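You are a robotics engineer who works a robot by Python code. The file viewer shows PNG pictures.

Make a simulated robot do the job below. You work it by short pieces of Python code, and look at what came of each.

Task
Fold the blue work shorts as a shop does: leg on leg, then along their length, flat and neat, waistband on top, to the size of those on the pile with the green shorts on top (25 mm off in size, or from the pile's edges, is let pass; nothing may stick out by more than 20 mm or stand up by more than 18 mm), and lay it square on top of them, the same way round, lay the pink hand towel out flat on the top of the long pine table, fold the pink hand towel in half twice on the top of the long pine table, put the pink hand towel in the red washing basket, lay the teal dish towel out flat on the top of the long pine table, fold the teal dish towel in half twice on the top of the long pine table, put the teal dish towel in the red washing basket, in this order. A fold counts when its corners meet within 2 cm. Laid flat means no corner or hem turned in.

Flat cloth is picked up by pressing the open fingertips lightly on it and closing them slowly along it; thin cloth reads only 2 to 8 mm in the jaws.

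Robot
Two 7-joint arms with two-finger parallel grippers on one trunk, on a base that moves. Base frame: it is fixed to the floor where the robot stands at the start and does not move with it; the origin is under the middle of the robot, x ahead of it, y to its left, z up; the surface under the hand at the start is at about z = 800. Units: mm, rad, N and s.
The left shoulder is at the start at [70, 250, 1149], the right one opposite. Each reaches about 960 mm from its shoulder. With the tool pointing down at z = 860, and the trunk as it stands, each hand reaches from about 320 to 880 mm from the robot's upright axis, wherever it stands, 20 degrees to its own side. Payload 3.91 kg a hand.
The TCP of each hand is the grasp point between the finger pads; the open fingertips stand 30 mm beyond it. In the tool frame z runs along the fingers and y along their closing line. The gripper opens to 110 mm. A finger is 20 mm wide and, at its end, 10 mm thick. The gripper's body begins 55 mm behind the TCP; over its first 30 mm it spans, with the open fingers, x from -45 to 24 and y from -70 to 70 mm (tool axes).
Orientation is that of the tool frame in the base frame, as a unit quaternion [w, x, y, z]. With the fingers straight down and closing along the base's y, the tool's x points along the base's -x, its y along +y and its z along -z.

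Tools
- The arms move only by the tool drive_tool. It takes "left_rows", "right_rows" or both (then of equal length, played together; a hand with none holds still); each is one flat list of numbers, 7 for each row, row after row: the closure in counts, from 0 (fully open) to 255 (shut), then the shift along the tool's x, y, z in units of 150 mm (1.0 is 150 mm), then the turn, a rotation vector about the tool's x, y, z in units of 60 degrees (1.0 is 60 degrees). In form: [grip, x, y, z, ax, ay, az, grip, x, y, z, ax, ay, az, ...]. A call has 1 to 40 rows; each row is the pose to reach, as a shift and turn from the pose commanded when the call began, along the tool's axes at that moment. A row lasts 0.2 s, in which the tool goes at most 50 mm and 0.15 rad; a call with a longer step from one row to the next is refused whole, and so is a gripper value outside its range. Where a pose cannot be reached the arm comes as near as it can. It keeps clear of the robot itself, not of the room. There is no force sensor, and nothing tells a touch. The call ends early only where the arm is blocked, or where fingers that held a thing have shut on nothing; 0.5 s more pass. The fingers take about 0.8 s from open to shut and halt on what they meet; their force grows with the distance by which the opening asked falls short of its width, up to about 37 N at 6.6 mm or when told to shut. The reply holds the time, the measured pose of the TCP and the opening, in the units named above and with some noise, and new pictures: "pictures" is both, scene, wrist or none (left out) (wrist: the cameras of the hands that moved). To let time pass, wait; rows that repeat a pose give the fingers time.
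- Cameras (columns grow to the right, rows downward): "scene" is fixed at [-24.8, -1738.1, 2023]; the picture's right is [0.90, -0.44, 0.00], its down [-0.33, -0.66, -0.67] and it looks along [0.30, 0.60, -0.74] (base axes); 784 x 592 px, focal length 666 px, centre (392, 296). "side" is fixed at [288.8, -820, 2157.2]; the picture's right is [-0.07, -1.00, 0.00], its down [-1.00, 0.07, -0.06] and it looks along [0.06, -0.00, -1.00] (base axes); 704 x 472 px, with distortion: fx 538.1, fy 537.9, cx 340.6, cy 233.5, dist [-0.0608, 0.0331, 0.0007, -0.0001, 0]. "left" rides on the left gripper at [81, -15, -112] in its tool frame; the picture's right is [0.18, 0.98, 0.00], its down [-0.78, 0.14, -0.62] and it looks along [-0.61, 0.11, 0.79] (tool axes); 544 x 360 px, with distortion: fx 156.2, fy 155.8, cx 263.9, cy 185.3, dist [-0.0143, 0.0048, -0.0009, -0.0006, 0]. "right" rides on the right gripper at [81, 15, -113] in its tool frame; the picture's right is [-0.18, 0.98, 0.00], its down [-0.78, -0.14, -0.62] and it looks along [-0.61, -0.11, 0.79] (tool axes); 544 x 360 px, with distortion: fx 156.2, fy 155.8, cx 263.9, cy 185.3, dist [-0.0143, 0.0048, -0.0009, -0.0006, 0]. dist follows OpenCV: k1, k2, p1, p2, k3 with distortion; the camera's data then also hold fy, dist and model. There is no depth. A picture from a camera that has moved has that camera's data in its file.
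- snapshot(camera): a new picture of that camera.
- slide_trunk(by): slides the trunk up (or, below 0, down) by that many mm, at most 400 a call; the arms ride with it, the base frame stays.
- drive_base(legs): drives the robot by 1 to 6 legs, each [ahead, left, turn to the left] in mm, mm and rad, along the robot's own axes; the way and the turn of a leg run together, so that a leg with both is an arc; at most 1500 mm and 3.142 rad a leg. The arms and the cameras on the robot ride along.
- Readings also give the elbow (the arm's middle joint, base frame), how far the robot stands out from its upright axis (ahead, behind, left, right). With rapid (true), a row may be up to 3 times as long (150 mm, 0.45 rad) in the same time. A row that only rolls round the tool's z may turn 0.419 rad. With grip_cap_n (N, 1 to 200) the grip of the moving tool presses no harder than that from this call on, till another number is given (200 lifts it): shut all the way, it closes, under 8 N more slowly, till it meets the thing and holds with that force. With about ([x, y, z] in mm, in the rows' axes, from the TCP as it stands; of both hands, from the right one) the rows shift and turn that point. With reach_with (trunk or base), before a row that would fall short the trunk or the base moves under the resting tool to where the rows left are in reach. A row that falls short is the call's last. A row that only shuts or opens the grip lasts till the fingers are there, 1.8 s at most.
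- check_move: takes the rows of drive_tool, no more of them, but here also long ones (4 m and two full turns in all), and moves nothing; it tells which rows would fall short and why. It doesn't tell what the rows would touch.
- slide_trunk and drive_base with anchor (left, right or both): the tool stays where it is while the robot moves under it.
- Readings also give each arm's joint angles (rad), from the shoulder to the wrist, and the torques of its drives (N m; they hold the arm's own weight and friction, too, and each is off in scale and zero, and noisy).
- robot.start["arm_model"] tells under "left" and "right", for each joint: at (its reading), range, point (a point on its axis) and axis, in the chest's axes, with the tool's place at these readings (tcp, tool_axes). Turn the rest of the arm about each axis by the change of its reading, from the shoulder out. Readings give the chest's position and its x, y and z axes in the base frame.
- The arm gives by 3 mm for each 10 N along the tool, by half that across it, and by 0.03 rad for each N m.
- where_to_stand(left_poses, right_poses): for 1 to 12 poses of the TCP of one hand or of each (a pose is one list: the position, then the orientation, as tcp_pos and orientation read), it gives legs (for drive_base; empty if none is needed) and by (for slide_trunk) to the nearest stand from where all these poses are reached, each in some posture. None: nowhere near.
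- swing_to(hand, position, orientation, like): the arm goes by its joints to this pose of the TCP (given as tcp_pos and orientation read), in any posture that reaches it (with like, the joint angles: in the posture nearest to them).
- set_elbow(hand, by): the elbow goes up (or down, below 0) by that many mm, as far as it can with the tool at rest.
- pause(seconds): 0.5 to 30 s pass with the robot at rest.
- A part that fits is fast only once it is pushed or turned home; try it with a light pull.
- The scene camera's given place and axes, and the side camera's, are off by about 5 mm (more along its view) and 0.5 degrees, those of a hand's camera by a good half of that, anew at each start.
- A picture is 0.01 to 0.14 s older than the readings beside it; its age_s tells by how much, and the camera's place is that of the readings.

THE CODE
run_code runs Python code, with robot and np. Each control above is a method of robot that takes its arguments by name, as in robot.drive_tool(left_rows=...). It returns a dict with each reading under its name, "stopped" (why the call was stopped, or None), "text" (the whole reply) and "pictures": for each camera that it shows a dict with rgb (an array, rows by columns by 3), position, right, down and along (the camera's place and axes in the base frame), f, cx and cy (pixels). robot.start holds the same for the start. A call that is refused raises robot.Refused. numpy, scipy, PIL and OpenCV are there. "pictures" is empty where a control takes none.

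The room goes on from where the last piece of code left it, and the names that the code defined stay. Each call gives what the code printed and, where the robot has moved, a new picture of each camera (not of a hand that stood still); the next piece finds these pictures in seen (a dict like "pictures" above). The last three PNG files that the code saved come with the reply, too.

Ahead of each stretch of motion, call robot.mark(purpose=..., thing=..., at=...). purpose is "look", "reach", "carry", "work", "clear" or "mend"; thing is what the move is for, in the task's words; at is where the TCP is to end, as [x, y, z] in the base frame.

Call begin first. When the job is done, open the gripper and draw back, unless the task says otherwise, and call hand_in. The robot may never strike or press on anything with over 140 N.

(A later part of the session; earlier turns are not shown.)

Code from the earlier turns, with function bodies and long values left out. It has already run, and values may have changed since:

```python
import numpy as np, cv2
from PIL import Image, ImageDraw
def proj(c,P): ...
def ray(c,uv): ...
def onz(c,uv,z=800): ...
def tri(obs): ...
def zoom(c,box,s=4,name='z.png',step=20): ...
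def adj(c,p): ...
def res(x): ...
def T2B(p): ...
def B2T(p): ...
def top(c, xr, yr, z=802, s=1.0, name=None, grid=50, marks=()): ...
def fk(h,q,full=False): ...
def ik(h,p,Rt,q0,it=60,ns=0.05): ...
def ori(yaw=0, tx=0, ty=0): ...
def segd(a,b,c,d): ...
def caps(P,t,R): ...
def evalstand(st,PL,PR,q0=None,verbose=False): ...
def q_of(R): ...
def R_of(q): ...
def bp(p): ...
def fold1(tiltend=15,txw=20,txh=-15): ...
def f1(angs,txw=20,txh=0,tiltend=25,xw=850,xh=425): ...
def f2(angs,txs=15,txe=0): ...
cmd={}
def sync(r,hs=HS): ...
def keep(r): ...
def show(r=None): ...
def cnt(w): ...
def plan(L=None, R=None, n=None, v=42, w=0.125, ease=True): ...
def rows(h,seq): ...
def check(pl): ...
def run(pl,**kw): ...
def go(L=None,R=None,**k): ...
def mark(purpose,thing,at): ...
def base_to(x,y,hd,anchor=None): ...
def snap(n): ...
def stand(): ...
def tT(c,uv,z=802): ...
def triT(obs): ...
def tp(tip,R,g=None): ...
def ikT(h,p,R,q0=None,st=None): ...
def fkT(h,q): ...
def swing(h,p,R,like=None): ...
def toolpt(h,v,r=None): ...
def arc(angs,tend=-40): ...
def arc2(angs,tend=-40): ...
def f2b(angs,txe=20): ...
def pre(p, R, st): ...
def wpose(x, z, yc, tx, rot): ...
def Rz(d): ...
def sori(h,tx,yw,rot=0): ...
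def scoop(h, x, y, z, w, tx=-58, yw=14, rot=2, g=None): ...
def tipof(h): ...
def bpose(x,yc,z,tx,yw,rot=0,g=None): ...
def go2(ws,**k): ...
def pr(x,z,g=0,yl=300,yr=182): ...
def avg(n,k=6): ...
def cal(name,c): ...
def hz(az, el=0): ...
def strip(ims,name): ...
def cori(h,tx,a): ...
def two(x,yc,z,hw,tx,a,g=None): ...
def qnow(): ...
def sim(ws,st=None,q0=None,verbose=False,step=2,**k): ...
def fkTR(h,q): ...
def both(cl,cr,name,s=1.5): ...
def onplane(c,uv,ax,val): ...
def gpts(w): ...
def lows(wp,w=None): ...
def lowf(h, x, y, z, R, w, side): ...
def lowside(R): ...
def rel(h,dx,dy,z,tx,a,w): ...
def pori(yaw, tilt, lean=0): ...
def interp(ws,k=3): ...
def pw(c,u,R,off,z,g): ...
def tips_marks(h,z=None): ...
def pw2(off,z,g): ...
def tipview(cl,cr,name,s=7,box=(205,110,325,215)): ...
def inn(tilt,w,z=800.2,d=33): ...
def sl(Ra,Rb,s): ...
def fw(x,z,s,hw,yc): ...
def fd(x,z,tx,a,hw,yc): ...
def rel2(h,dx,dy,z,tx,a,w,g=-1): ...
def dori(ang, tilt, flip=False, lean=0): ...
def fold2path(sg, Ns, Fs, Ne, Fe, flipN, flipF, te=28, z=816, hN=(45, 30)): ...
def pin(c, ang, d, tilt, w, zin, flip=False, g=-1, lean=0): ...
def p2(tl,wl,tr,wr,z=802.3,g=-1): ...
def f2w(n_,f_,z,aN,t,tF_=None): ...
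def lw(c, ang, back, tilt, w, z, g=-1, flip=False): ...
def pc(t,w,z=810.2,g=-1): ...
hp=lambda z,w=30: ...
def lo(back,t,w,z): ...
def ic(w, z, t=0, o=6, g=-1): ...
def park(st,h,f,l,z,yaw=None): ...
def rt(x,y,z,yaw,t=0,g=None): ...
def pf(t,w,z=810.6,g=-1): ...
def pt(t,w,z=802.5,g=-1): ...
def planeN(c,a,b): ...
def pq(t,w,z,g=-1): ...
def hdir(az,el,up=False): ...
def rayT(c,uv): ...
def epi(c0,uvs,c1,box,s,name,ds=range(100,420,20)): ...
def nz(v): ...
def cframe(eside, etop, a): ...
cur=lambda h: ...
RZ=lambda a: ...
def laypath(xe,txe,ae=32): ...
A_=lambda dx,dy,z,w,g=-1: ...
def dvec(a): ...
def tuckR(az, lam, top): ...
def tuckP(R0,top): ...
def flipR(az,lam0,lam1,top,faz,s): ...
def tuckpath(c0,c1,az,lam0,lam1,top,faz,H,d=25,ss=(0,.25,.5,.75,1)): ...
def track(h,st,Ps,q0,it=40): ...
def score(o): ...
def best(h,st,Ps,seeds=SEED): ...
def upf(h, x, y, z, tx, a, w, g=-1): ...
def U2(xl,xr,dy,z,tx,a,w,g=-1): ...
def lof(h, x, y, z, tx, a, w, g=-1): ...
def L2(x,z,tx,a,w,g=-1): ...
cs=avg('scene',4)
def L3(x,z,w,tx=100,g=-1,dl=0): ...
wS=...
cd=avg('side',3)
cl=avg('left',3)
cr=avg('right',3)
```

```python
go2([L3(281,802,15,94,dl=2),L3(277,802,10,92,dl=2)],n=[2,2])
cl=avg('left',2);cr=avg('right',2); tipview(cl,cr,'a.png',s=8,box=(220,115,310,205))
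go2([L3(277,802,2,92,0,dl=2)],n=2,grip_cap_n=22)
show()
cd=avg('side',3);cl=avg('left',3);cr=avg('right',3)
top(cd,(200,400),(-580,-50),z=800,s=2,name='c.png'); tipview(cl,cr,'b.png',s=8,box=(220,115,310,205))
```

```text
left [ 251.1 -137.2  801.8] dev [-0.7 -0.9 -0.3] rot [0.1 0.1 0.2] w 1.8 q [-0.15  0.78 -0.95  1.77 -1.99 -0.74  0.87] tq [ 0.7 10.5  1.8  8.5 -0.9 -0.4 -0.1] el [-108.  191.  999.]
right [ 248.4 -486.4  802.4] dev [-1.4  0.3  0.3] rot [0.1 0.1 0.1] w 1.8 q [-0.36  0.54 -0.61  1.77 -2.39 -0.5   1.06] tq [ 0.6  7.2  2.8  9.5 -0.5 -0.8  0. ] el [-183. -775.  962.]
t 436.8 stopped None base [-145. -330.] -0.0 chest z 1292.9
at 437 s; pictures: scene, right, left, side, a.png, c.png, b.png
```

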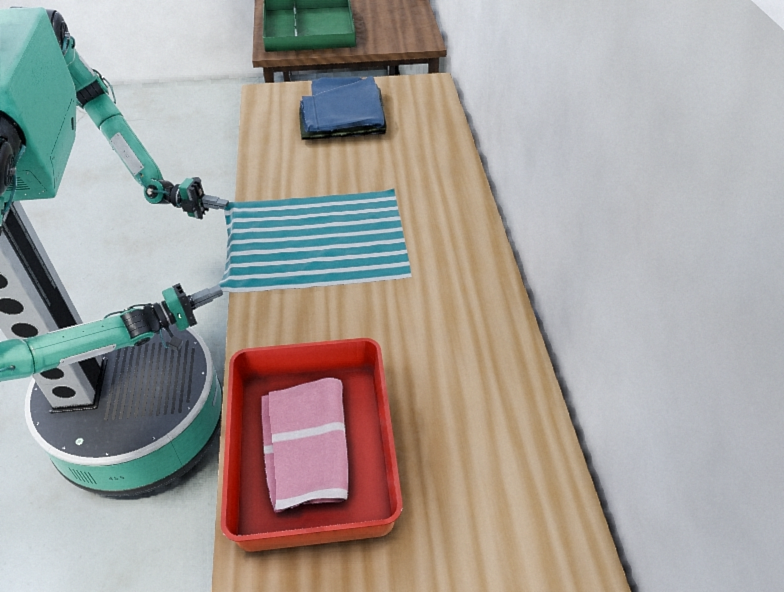

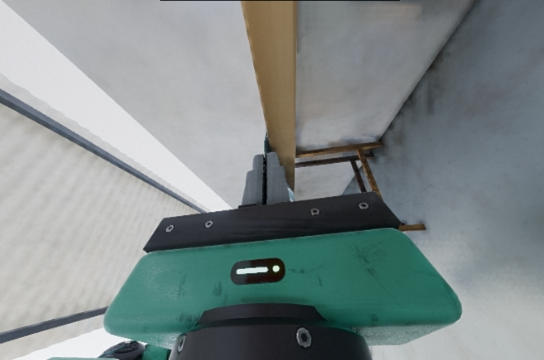

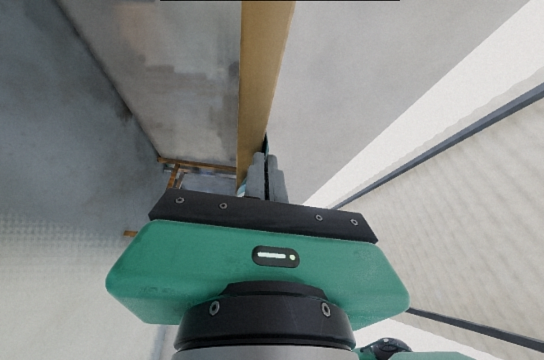

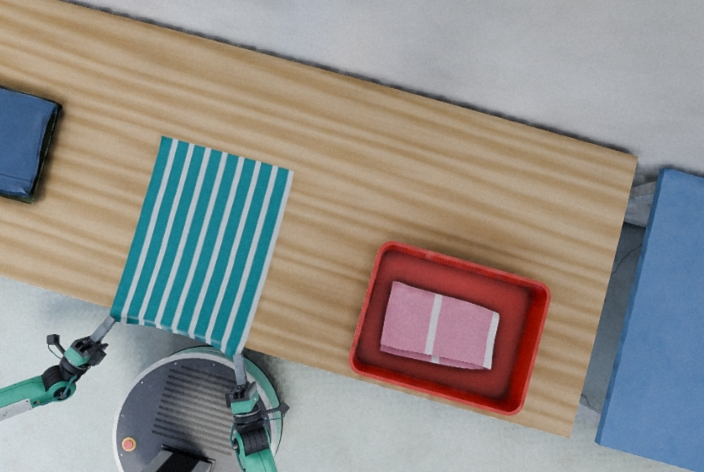

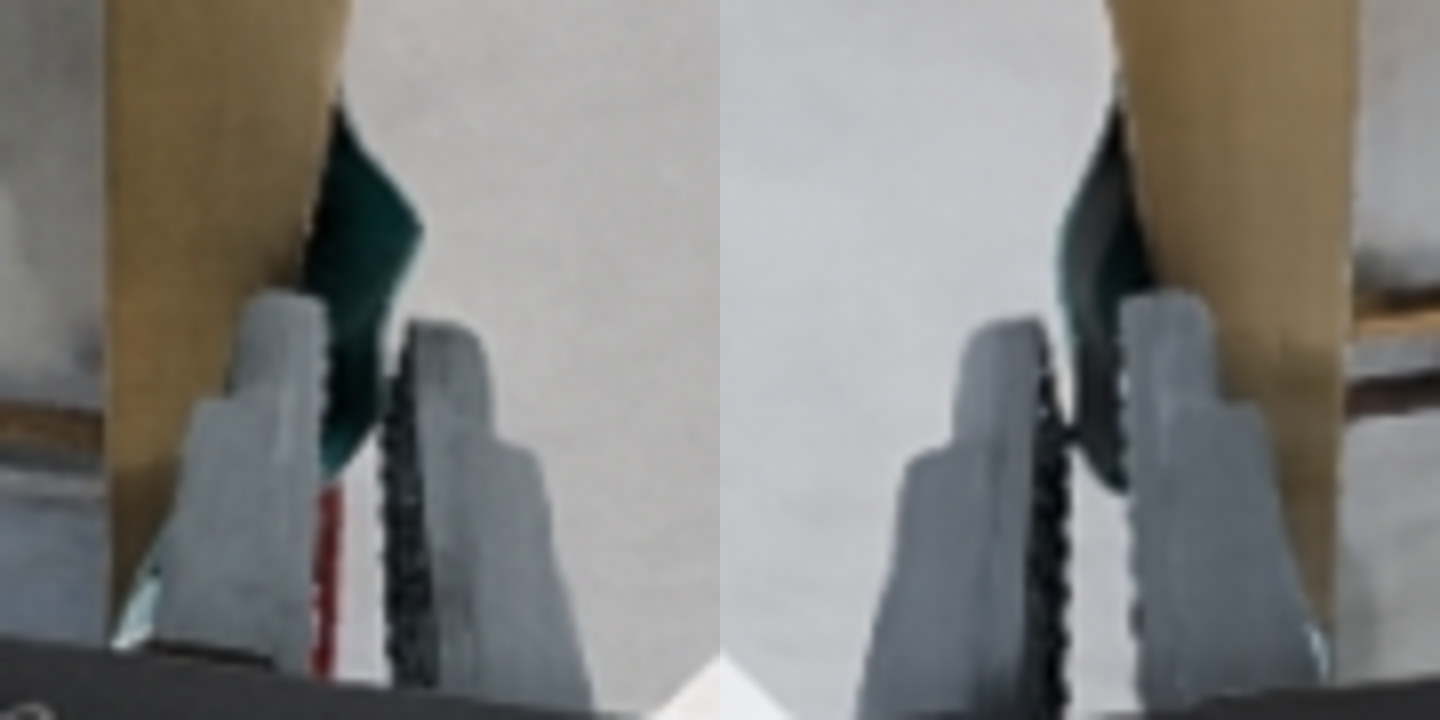

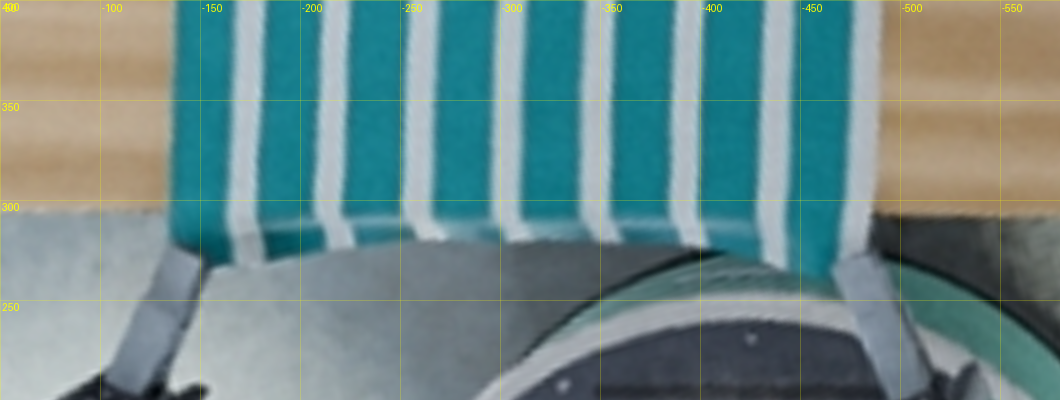

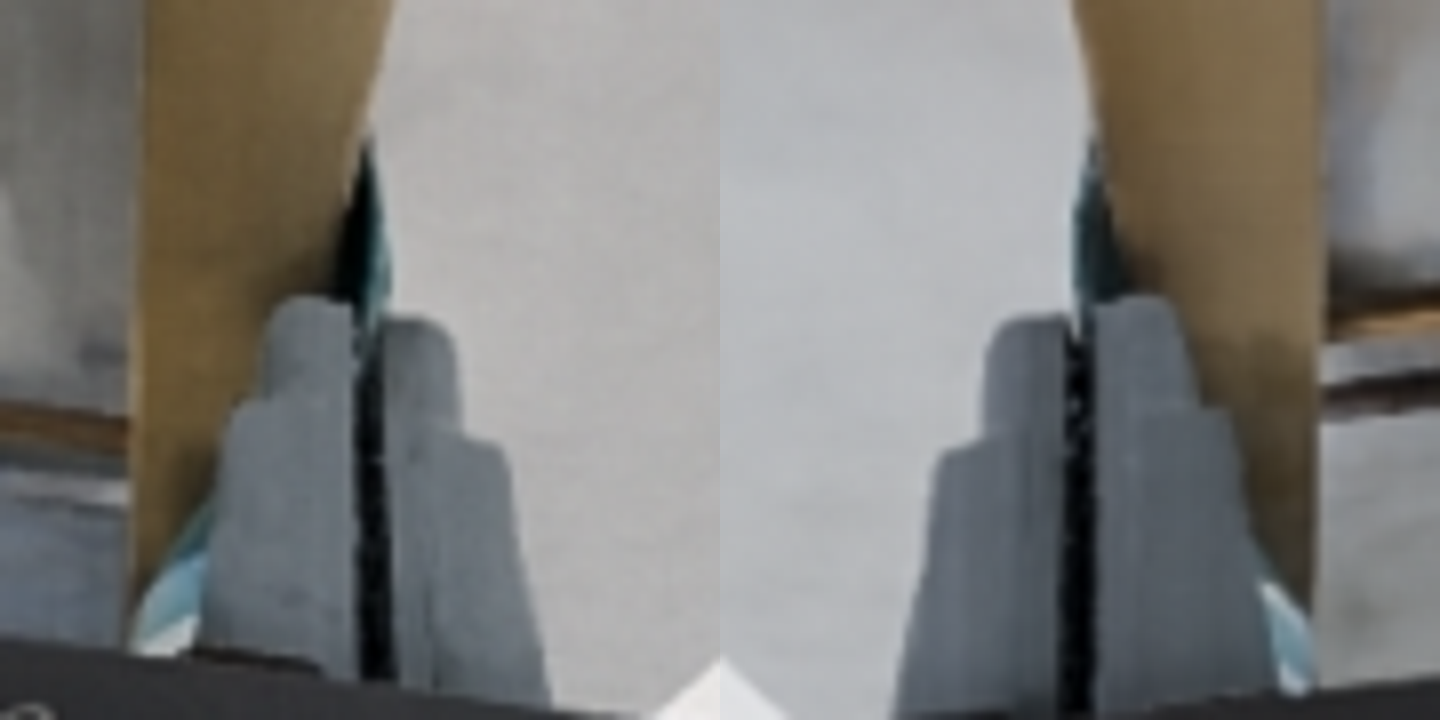

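```python
yc=-311.5;hw=162.5
def T2(x,z,tx,a,dl=2,yc_=None,hw_=None,g=None):
    yc_=yc if yc_ is None else yc_; hw_=hw if hw_ is None else hw_
    return (tp((x+dl,yc_+hw_,z),cori('left',tx,a),g),tp((x,yc_-hw_,z),cori('right',tx,a),g))
ws=[T2(274,840,72,25),T2(280,915,46,27),T2(305,1015,18,28)]
print(sim(ws,verbose=True,step=3))
mark('work','teal dish towel',T2(630,817,-42,28)[1][0])
go2(ws,n=[5,5,7])
show()
cd=avg('side',3);cs=avg('scene',3)
top(cd,(200,820),(-620,-20),z=800,s=1.6,name='a.png')
```

```text
l e0 [-0.17  0.9  -0.88  2.04 -1.3  -0.53  0.4 ] el[-109.  225. 1032.] r e0 [-0.58  0.15 -0.14  2.04 -2.    0.28  0.55] el[-276. -636.  950.] 320
 l e0 [ 0.16  1.1  -1.06  2.31 -0.29 -0.65 -0.11] el[ -38.  271. 1100.] r e0 [-0.48  0.02 -0.03  2.31 -2.6   0.95  1.27] el[-244. -585.  929.] 324
 l e0 [ 0.57  1.18 -1.15  2.41  0.54 -0.82 -0.37] el[  20.  286. 1156.] r e0 [-0.1   0.48 -0.27  2.42 -2.56  1.36  2.06] el[ -95. -758.  937.] 327
 l e0 [ 0.87  1.14 -1.1   2.34  1.21 -1.06 -0.52] el[  68.  278. 1182.] r e0 [ 0.44  0.79 -0.56  2.34 -2.08  1.47  2.53] el[  59. -856. 1041.] 329
(0, 320, np.float64(0.09), 81)
left [ 298.  -135.3 1039.6] dev [-0.9 -0.4 -0.6] rot [ 0.1 -0.1 -0. ] w 1.8 q [ 0.79  1.13 -1.02  2.36  1.19 -1.1  -0.52] tq [11.7  9.   6.1  3.2 -0.6  0.8 -0.1] el [  65.  276. 1172.]
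right [ 295.5 -488.8 1039.6] dev [-1.3 -0.7 -0.6] rot [-0.1 -0.  -0.1] w 1.8 q [ 0.19  0.21 -0.11  2.37 -2.38  2.    2.12] tq [10.7  4.2  2.4  6.8 -0.1 -0.5  0. ] el [  20. -659.  914.]
t 441.3 stopped None base [-145. -330.] -0.0 chest z 1293.9
at 441 s; pictures: scene, right, left, side, a.png
```

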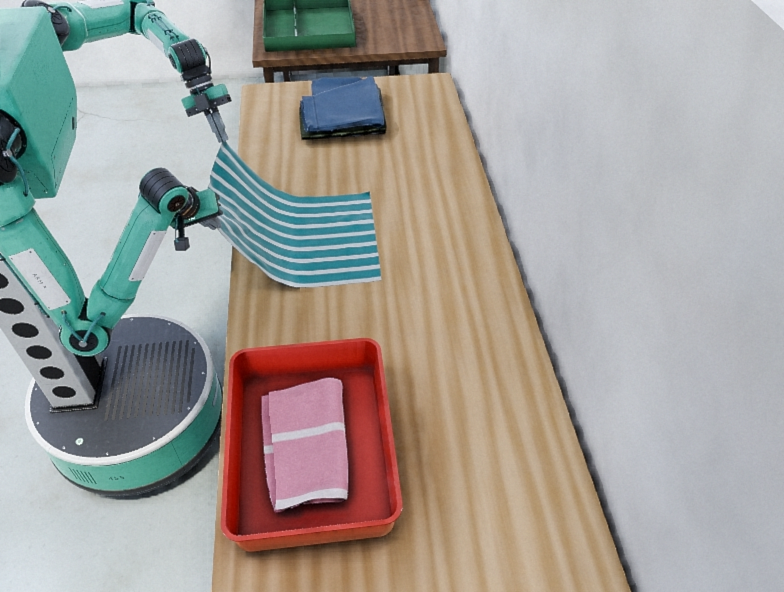

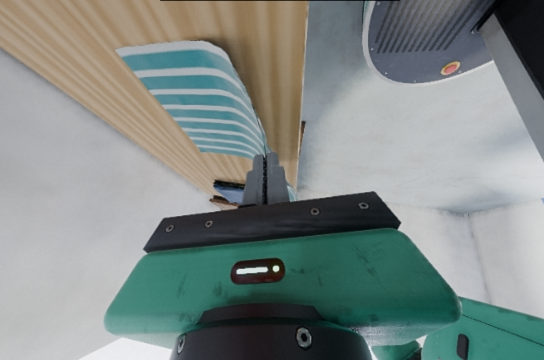

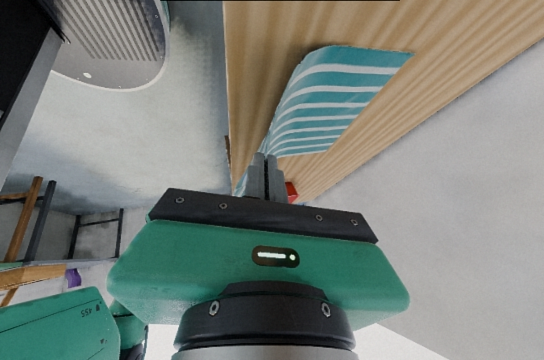

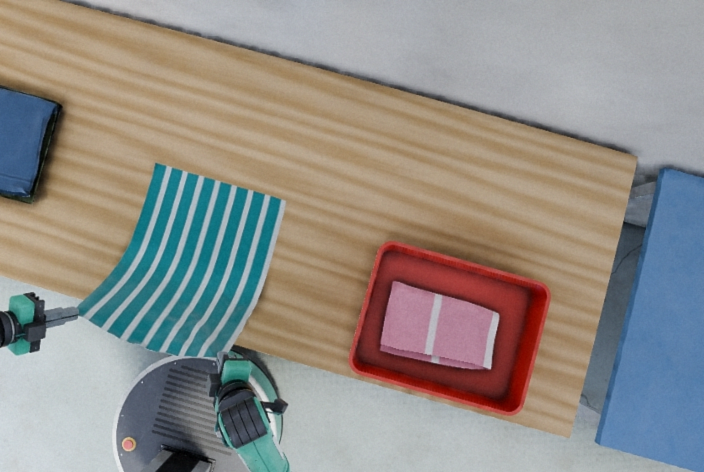

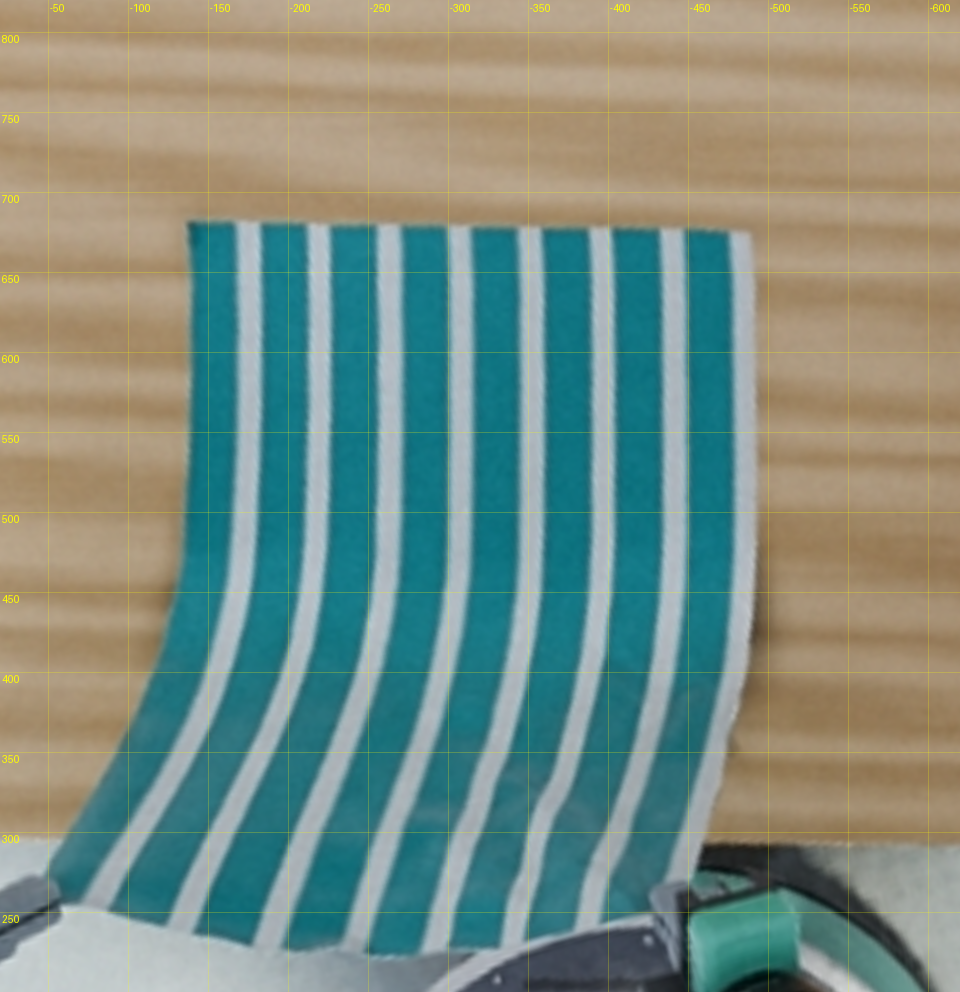

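```python
r=keep(robot.set_elbow(hand='right',by=270)); print(r['stopped']); show()
ws=[T2(312,1050,12,28),T2(385,1046,2,28)]
print(sim(ws,verbose=True,step=3))
go2(ws,n=[4,6])
show()
cd=avg('side',3);cs=avg('scene',3)
top(cd,(250,750),(-620,-20),z=800,s=1.6,name='a.png')
```

```text
None
left [ 298.5 -136.2 1039.9] dev [-0.3 -1.3 -0.3] rot [ 0.1 -0.1 -0.1] w 1.8 q [ 0.8   1.13 -1.01  2.36  1.19 -1.1  -0.52] tq [11.1 10.   5.9  3.7 -0.5  1.  -0.1] el [  65.  276. 1171.]
right [ 296.2 -489.4 1039.5] dev [-0.6 -1.3 -0.7] rot [ 0.1  0.1 -0.1] w 1.8 q [ 0.94  1.07 -1.19  2.37 -2.01  1.08  2.74] tq [12.5  8.2  8.6  3.6 -0.2 -0.4  0. ] el [  98. -920. 1178.]
t 443.8 stopped None base [-145. -330.] -0.0 chest z 1293.7
 l e0 [ 0.97  1.1  -1.05  2.27  1.42 -1.2  -0.54] el[  91.  270. 1190.] r e0 [ 0.98  1.   -1.07  2.28 -1.78  1.24  2.69] el[ 118. -906. 1176.] 329
 l e0 [ 1.13  0.96 -1.16  1.96  1.62 -1.29 -0.66] el[ 147.  239. 1196.] r e0 [ 1.26  0.91 -1.33  1.97 -1.51  1.2   2.55] el[ 170. -883. 1221.] 329
(0, 329, np.float64(0.23), 225)
left [ 386.4 -135.  1071.6] dev [ 0.3 -0.1 -0.9] rot [ 0.2 -0.1 -0. ] w 1.8 q [ 0.99  0.93 -0.98  1.99  1.56 -1.38 -0.65] tq [16.8  7.   8.2  2.6 -0.1  0.7 -0.1] el [ 143.  232. 1164.]
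right [ 383.3 -488.2 1072.1] dev [-0.8 -0.1 -0.4] rot [0.1 0.2 0.1] w 1.8 q [ 1.11  0.89 -1.14  2.   -1.57  1.31  2.57] tq [18.2  6.4  9.5  3.7  0.1 -0.4  0.1] el [ 165. -879. 1184.]
t 447.1 stopped None base [-145. -330.] -0.0 chest z 1292.9
at 448 s; pictures: scene, right, left, side, a.png
```

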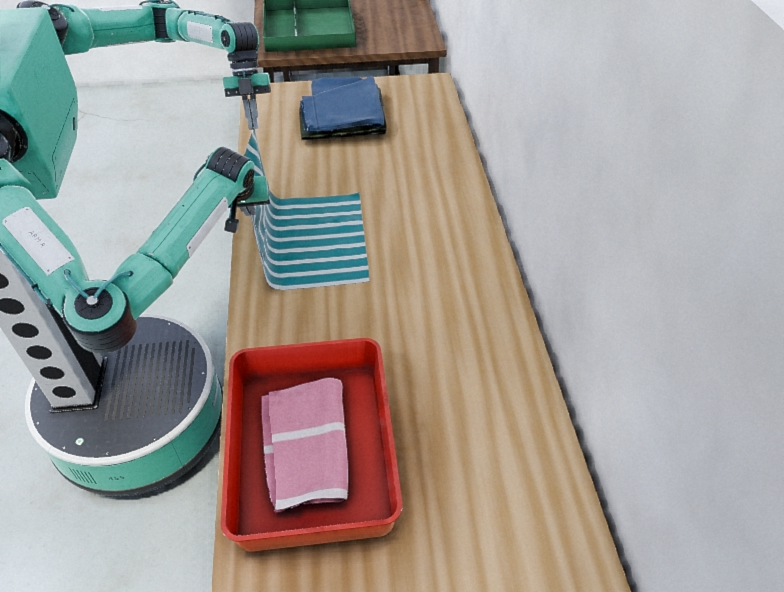

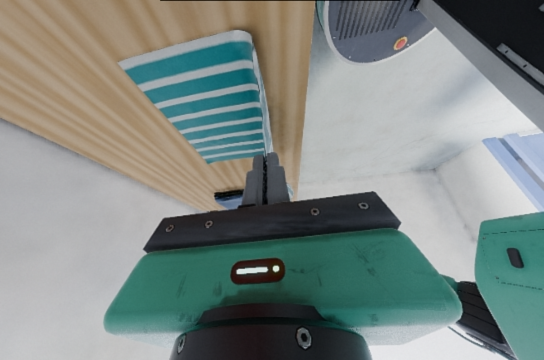

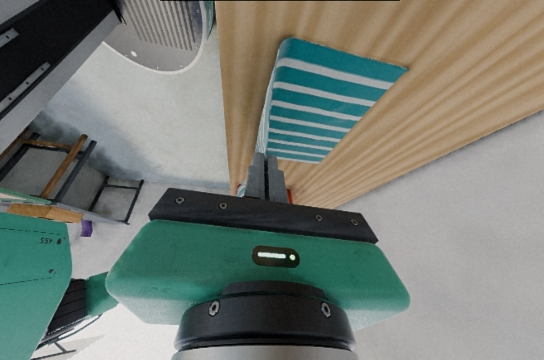

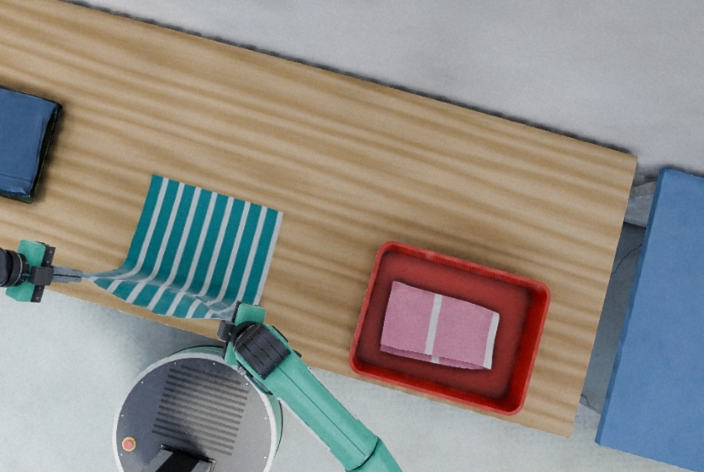

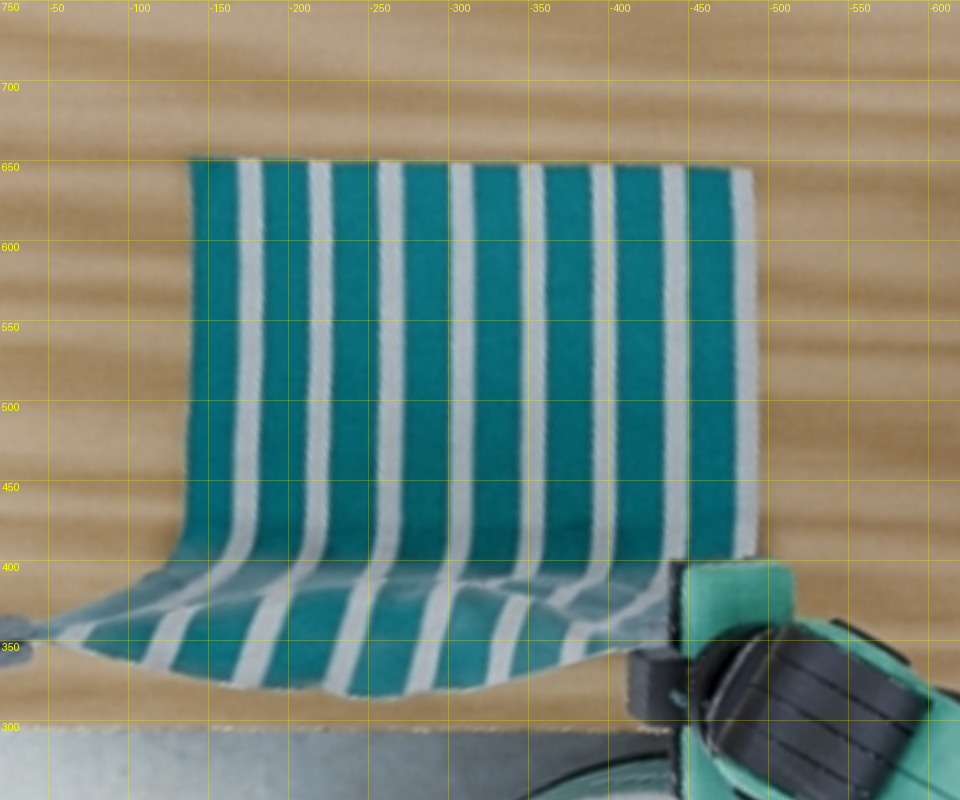

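```python
yc=-312.5;hw=164.5
ws=[T2(425,1017,-8,28,dl=7),T2(470,974,-18,28,dl=10)]
go2(ws,n=[4,5])
r=base_to(70,-320,0,'both')
show(); print(tipof('left'),tipof('right'))
cd=avg('side',3);cs=avg('scene',3);cl=avg('left',2);cr=avg('right',2)
top(cd,(300,750),(-620,-20),z=800,s=1.6,name='a.png'); both(cl,cr,'b.png')
```

```text
left [ 486.2 -134.6  999. ] dev [0. 0. 0.] rot [0. 0. 0.] w 1.8 q [ 0.84  0.99 -1.07  2.1   1.69 -1.38 -0.53] tq [14.8  7.9  6.8  3.8  0.1  0.6 -0. ] el [ 318.  255. 1143.]
right [ 475.3 -491.2  998.7] dev [0. 0. 0.] rot [0. 0. 0.] w 1.8 q [ 0.93  1.   -1.2   2.13 -1.45  1.3   2.65] tq [14.6  8.5  8.4  4.7  0.3 -0.2  0. ] el [ 328. -895. 1160.]
t 456.0 stopped None base [  68. -318.] -0.0 chest z 1292.9
[ 477.93367613 -148.79594717  973.88510553] [ 467.18768539 -477.1539012   973.47651661]
at 456 s; pictures: scene, right, left, side, a.png, b.png
```

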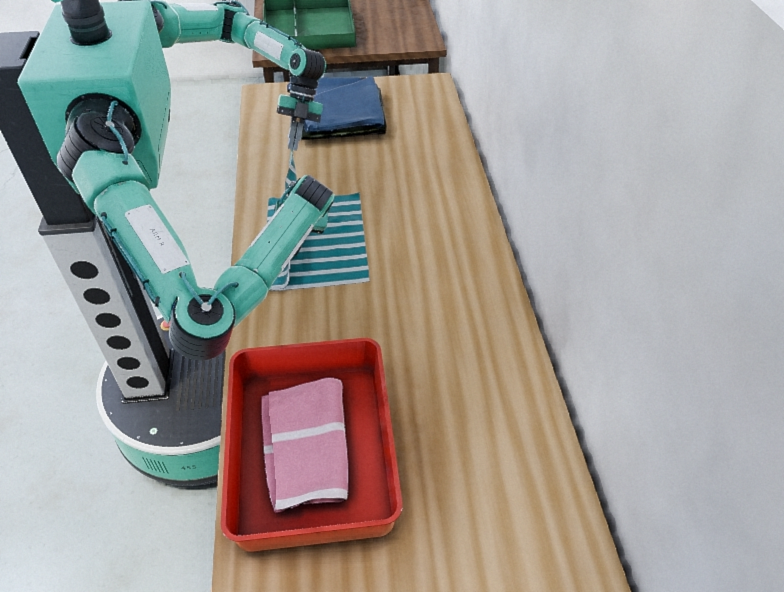

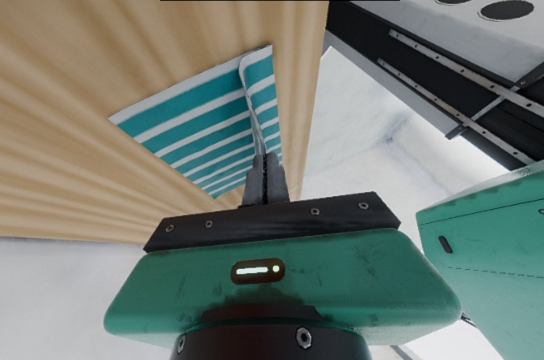

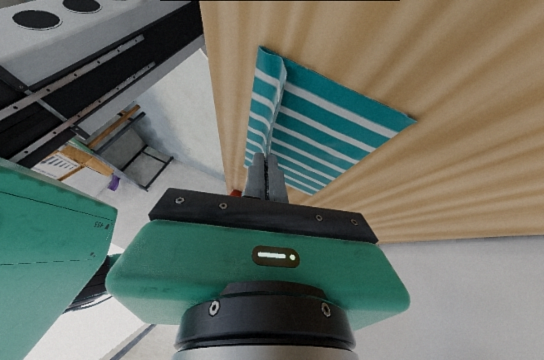

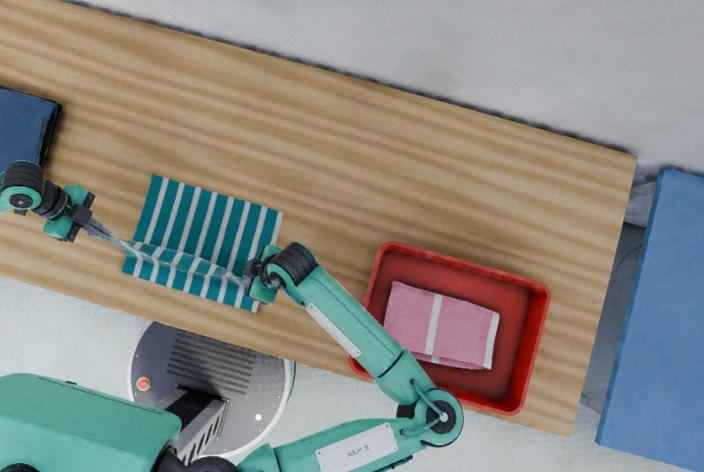

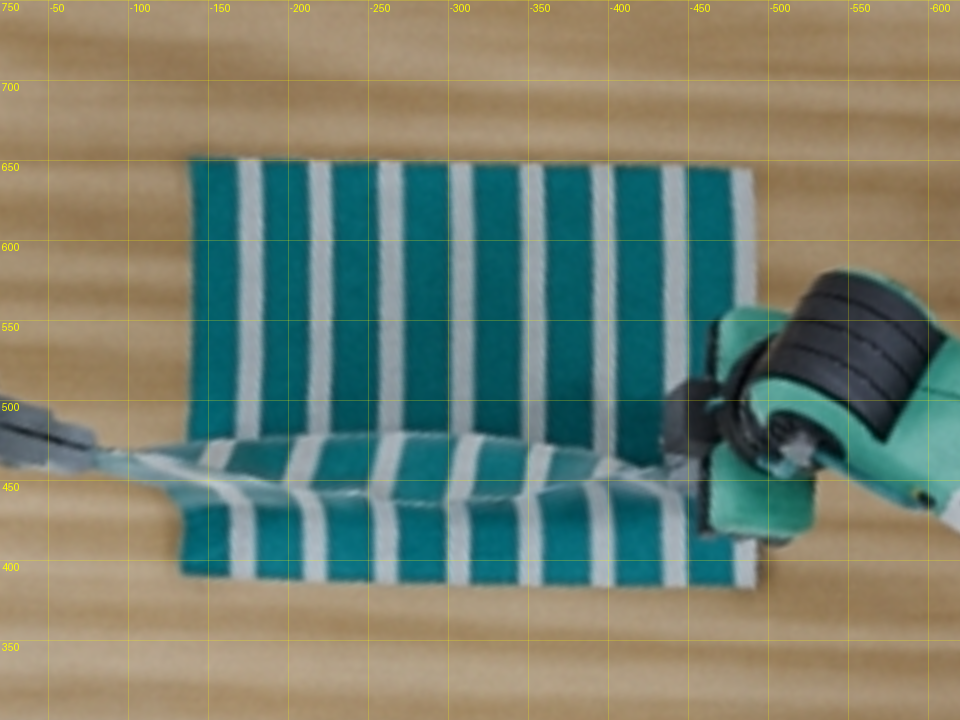

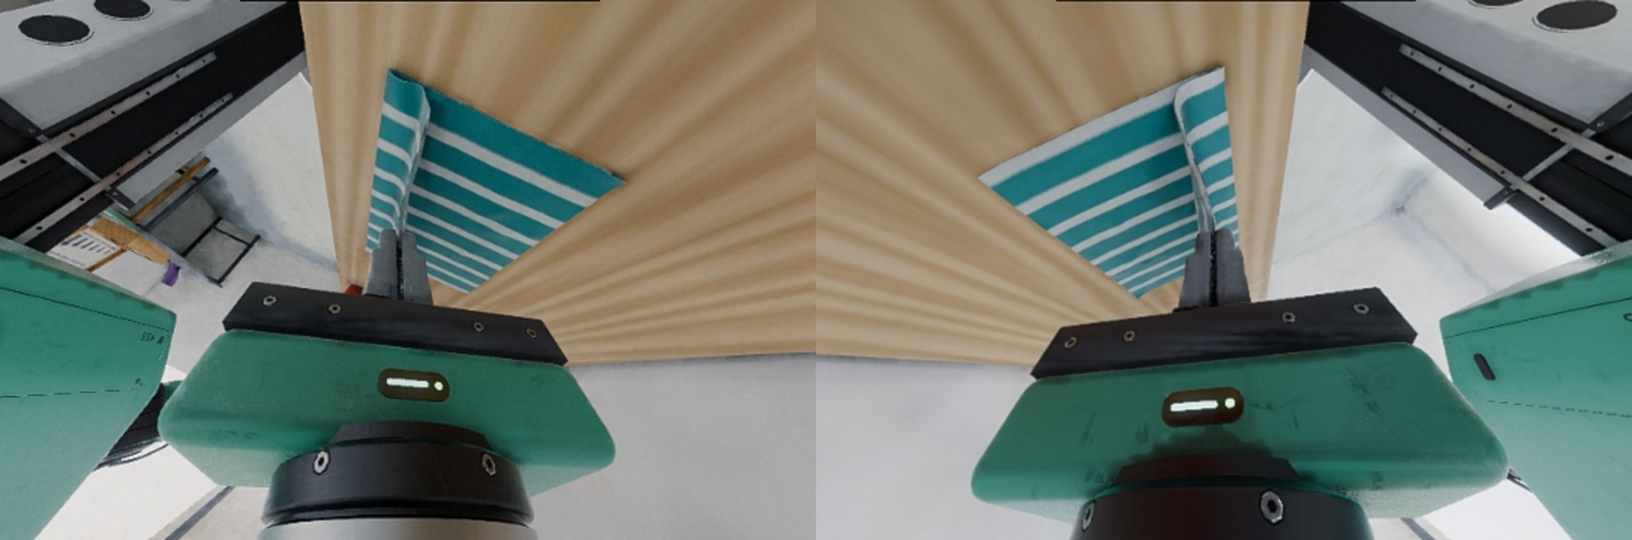

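```python
yc=-313.5;hw=164.5
go2([T2(455,1024,-14,28,dl=9)],n=5)
show()
cd=avg('side',3);cl=avg('left',2);cr=avg('right',2)
top(cd,(300,750),(-620,-20),z=800,s=1.6,name='a.png'); both(cl,cr,'b.png')
```

```text
left [ 468.8 -135.5 1049.9] dev [-1.6 -0.6  0.2] rot [-0.2  0.1  0.2] w 1.8 q [ 0.89  1.03 -1.02  2.22  1.7  -1.39 -0.44] tq [13.5  7.8  6.5  3.5  0.1  0.7 -0.1] el [ 313.  266. 1163.]
right [ 459.7 -492.5 1050.5] dev [-1.7 -0.4  0.8] rot [-0.1  0.2 -0.1] w 1.8 q [ 0.99  1.05 -1.14  2.25 -1.43  1.33  2.73] tq [14.   7.6  8.2  3.3  0.4 -0.1  0. ] el [ 322. -907. 1182.]
t 458.3 stopped None base [  68. -318.] -0.0 chest z 1292.8
at 459 s; pictures: scene, right, left, side, a.png, b.png
```

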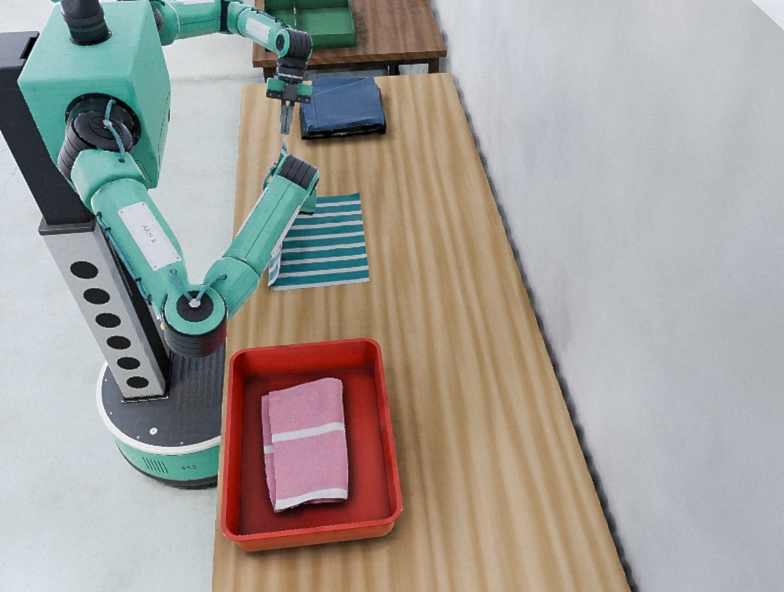

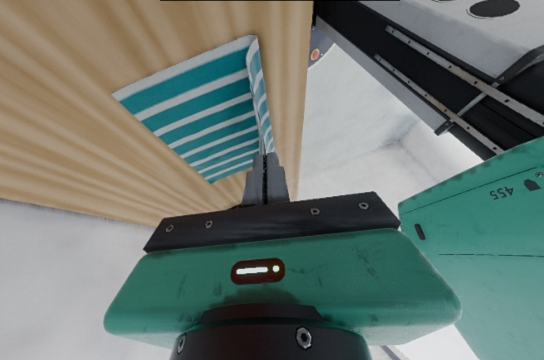

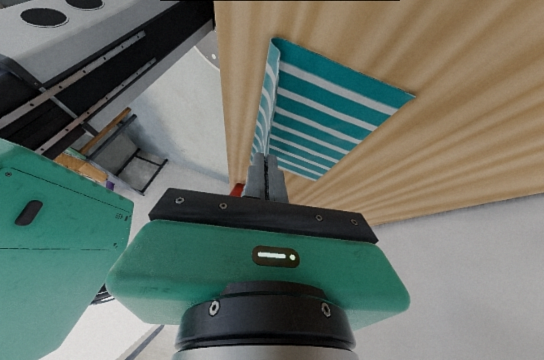

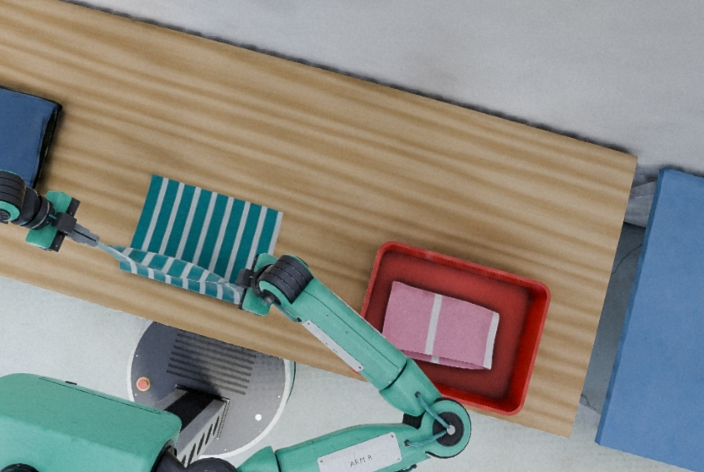

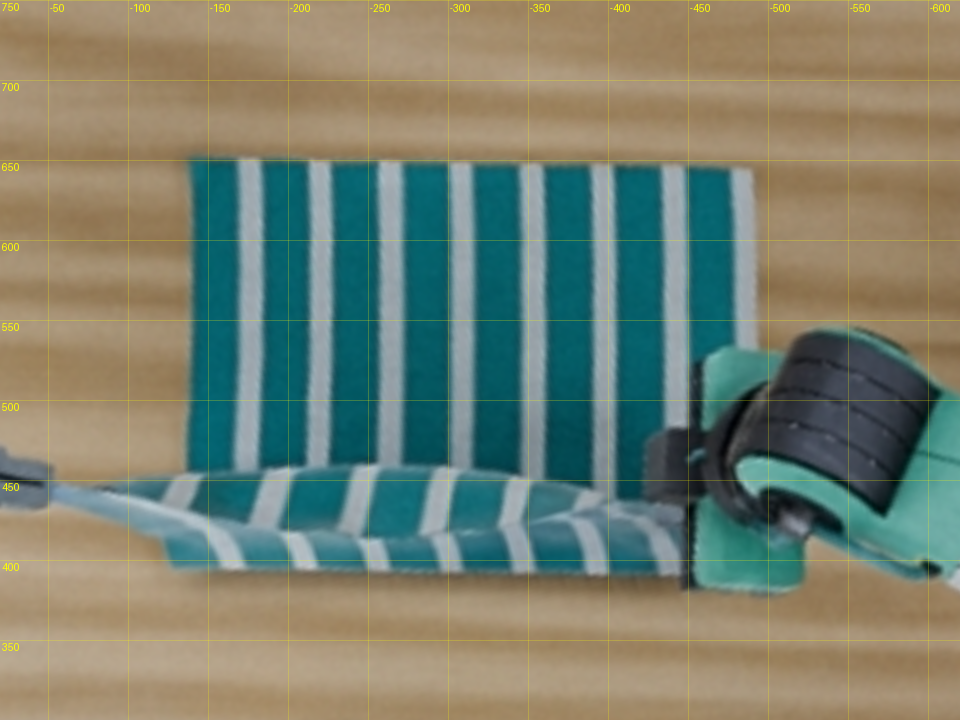

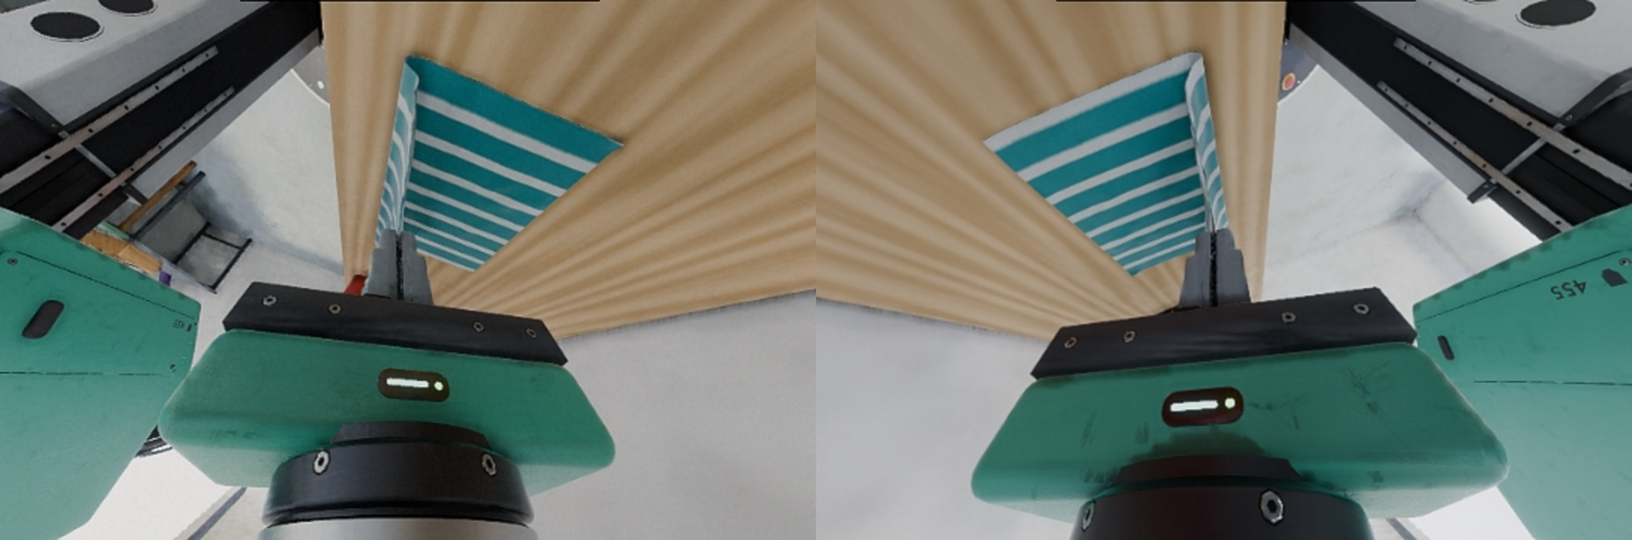

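```python
go2([T2(498,1005,-24,28,dl=9),T2(534,974,-32,28,dl=9),T2(566,932,-38,28,dl=9)],n=[3,3,4])
show()
cd=avg('side',3);cl=avg('left',2);cr=avg('right',2)
top(cd,(300,750),(-620,-20),z=800,s=1.6,name='a.png'); both(cl,cr,'b.png')
```

```text
left [ 591.1 -135.7  952.6] dev [-0.2 -0.7 -0.3] rot [ 0.1  0.2 -0.2] w 1.8 q [ 0.92  0.7  -1.12  1.5   1.88 -1.66 -0.68] tq [20.4  6.6  7.2  4.8  0.3  0.3  0. ] el [ 396.  177. 1111.]
right [ 581.1 -492.2  953.6] dev [-1.2 -0.1  0.7] rot [ 0.1 -0.  -0.1] w 1.8 q [ 0.98  0.73 -1.23  1.54 -1.2   1.58  2.47] tq [20.8  6.2  9.7  4.9  0.8  0.1  0. ] el [ 399. -821. 1126.]
t 462.0 stopped None base [  68. -318.] -0.0 chest z 1293.8
at 462 s; pictures: scene, right, left, side, a.png, b.png
```

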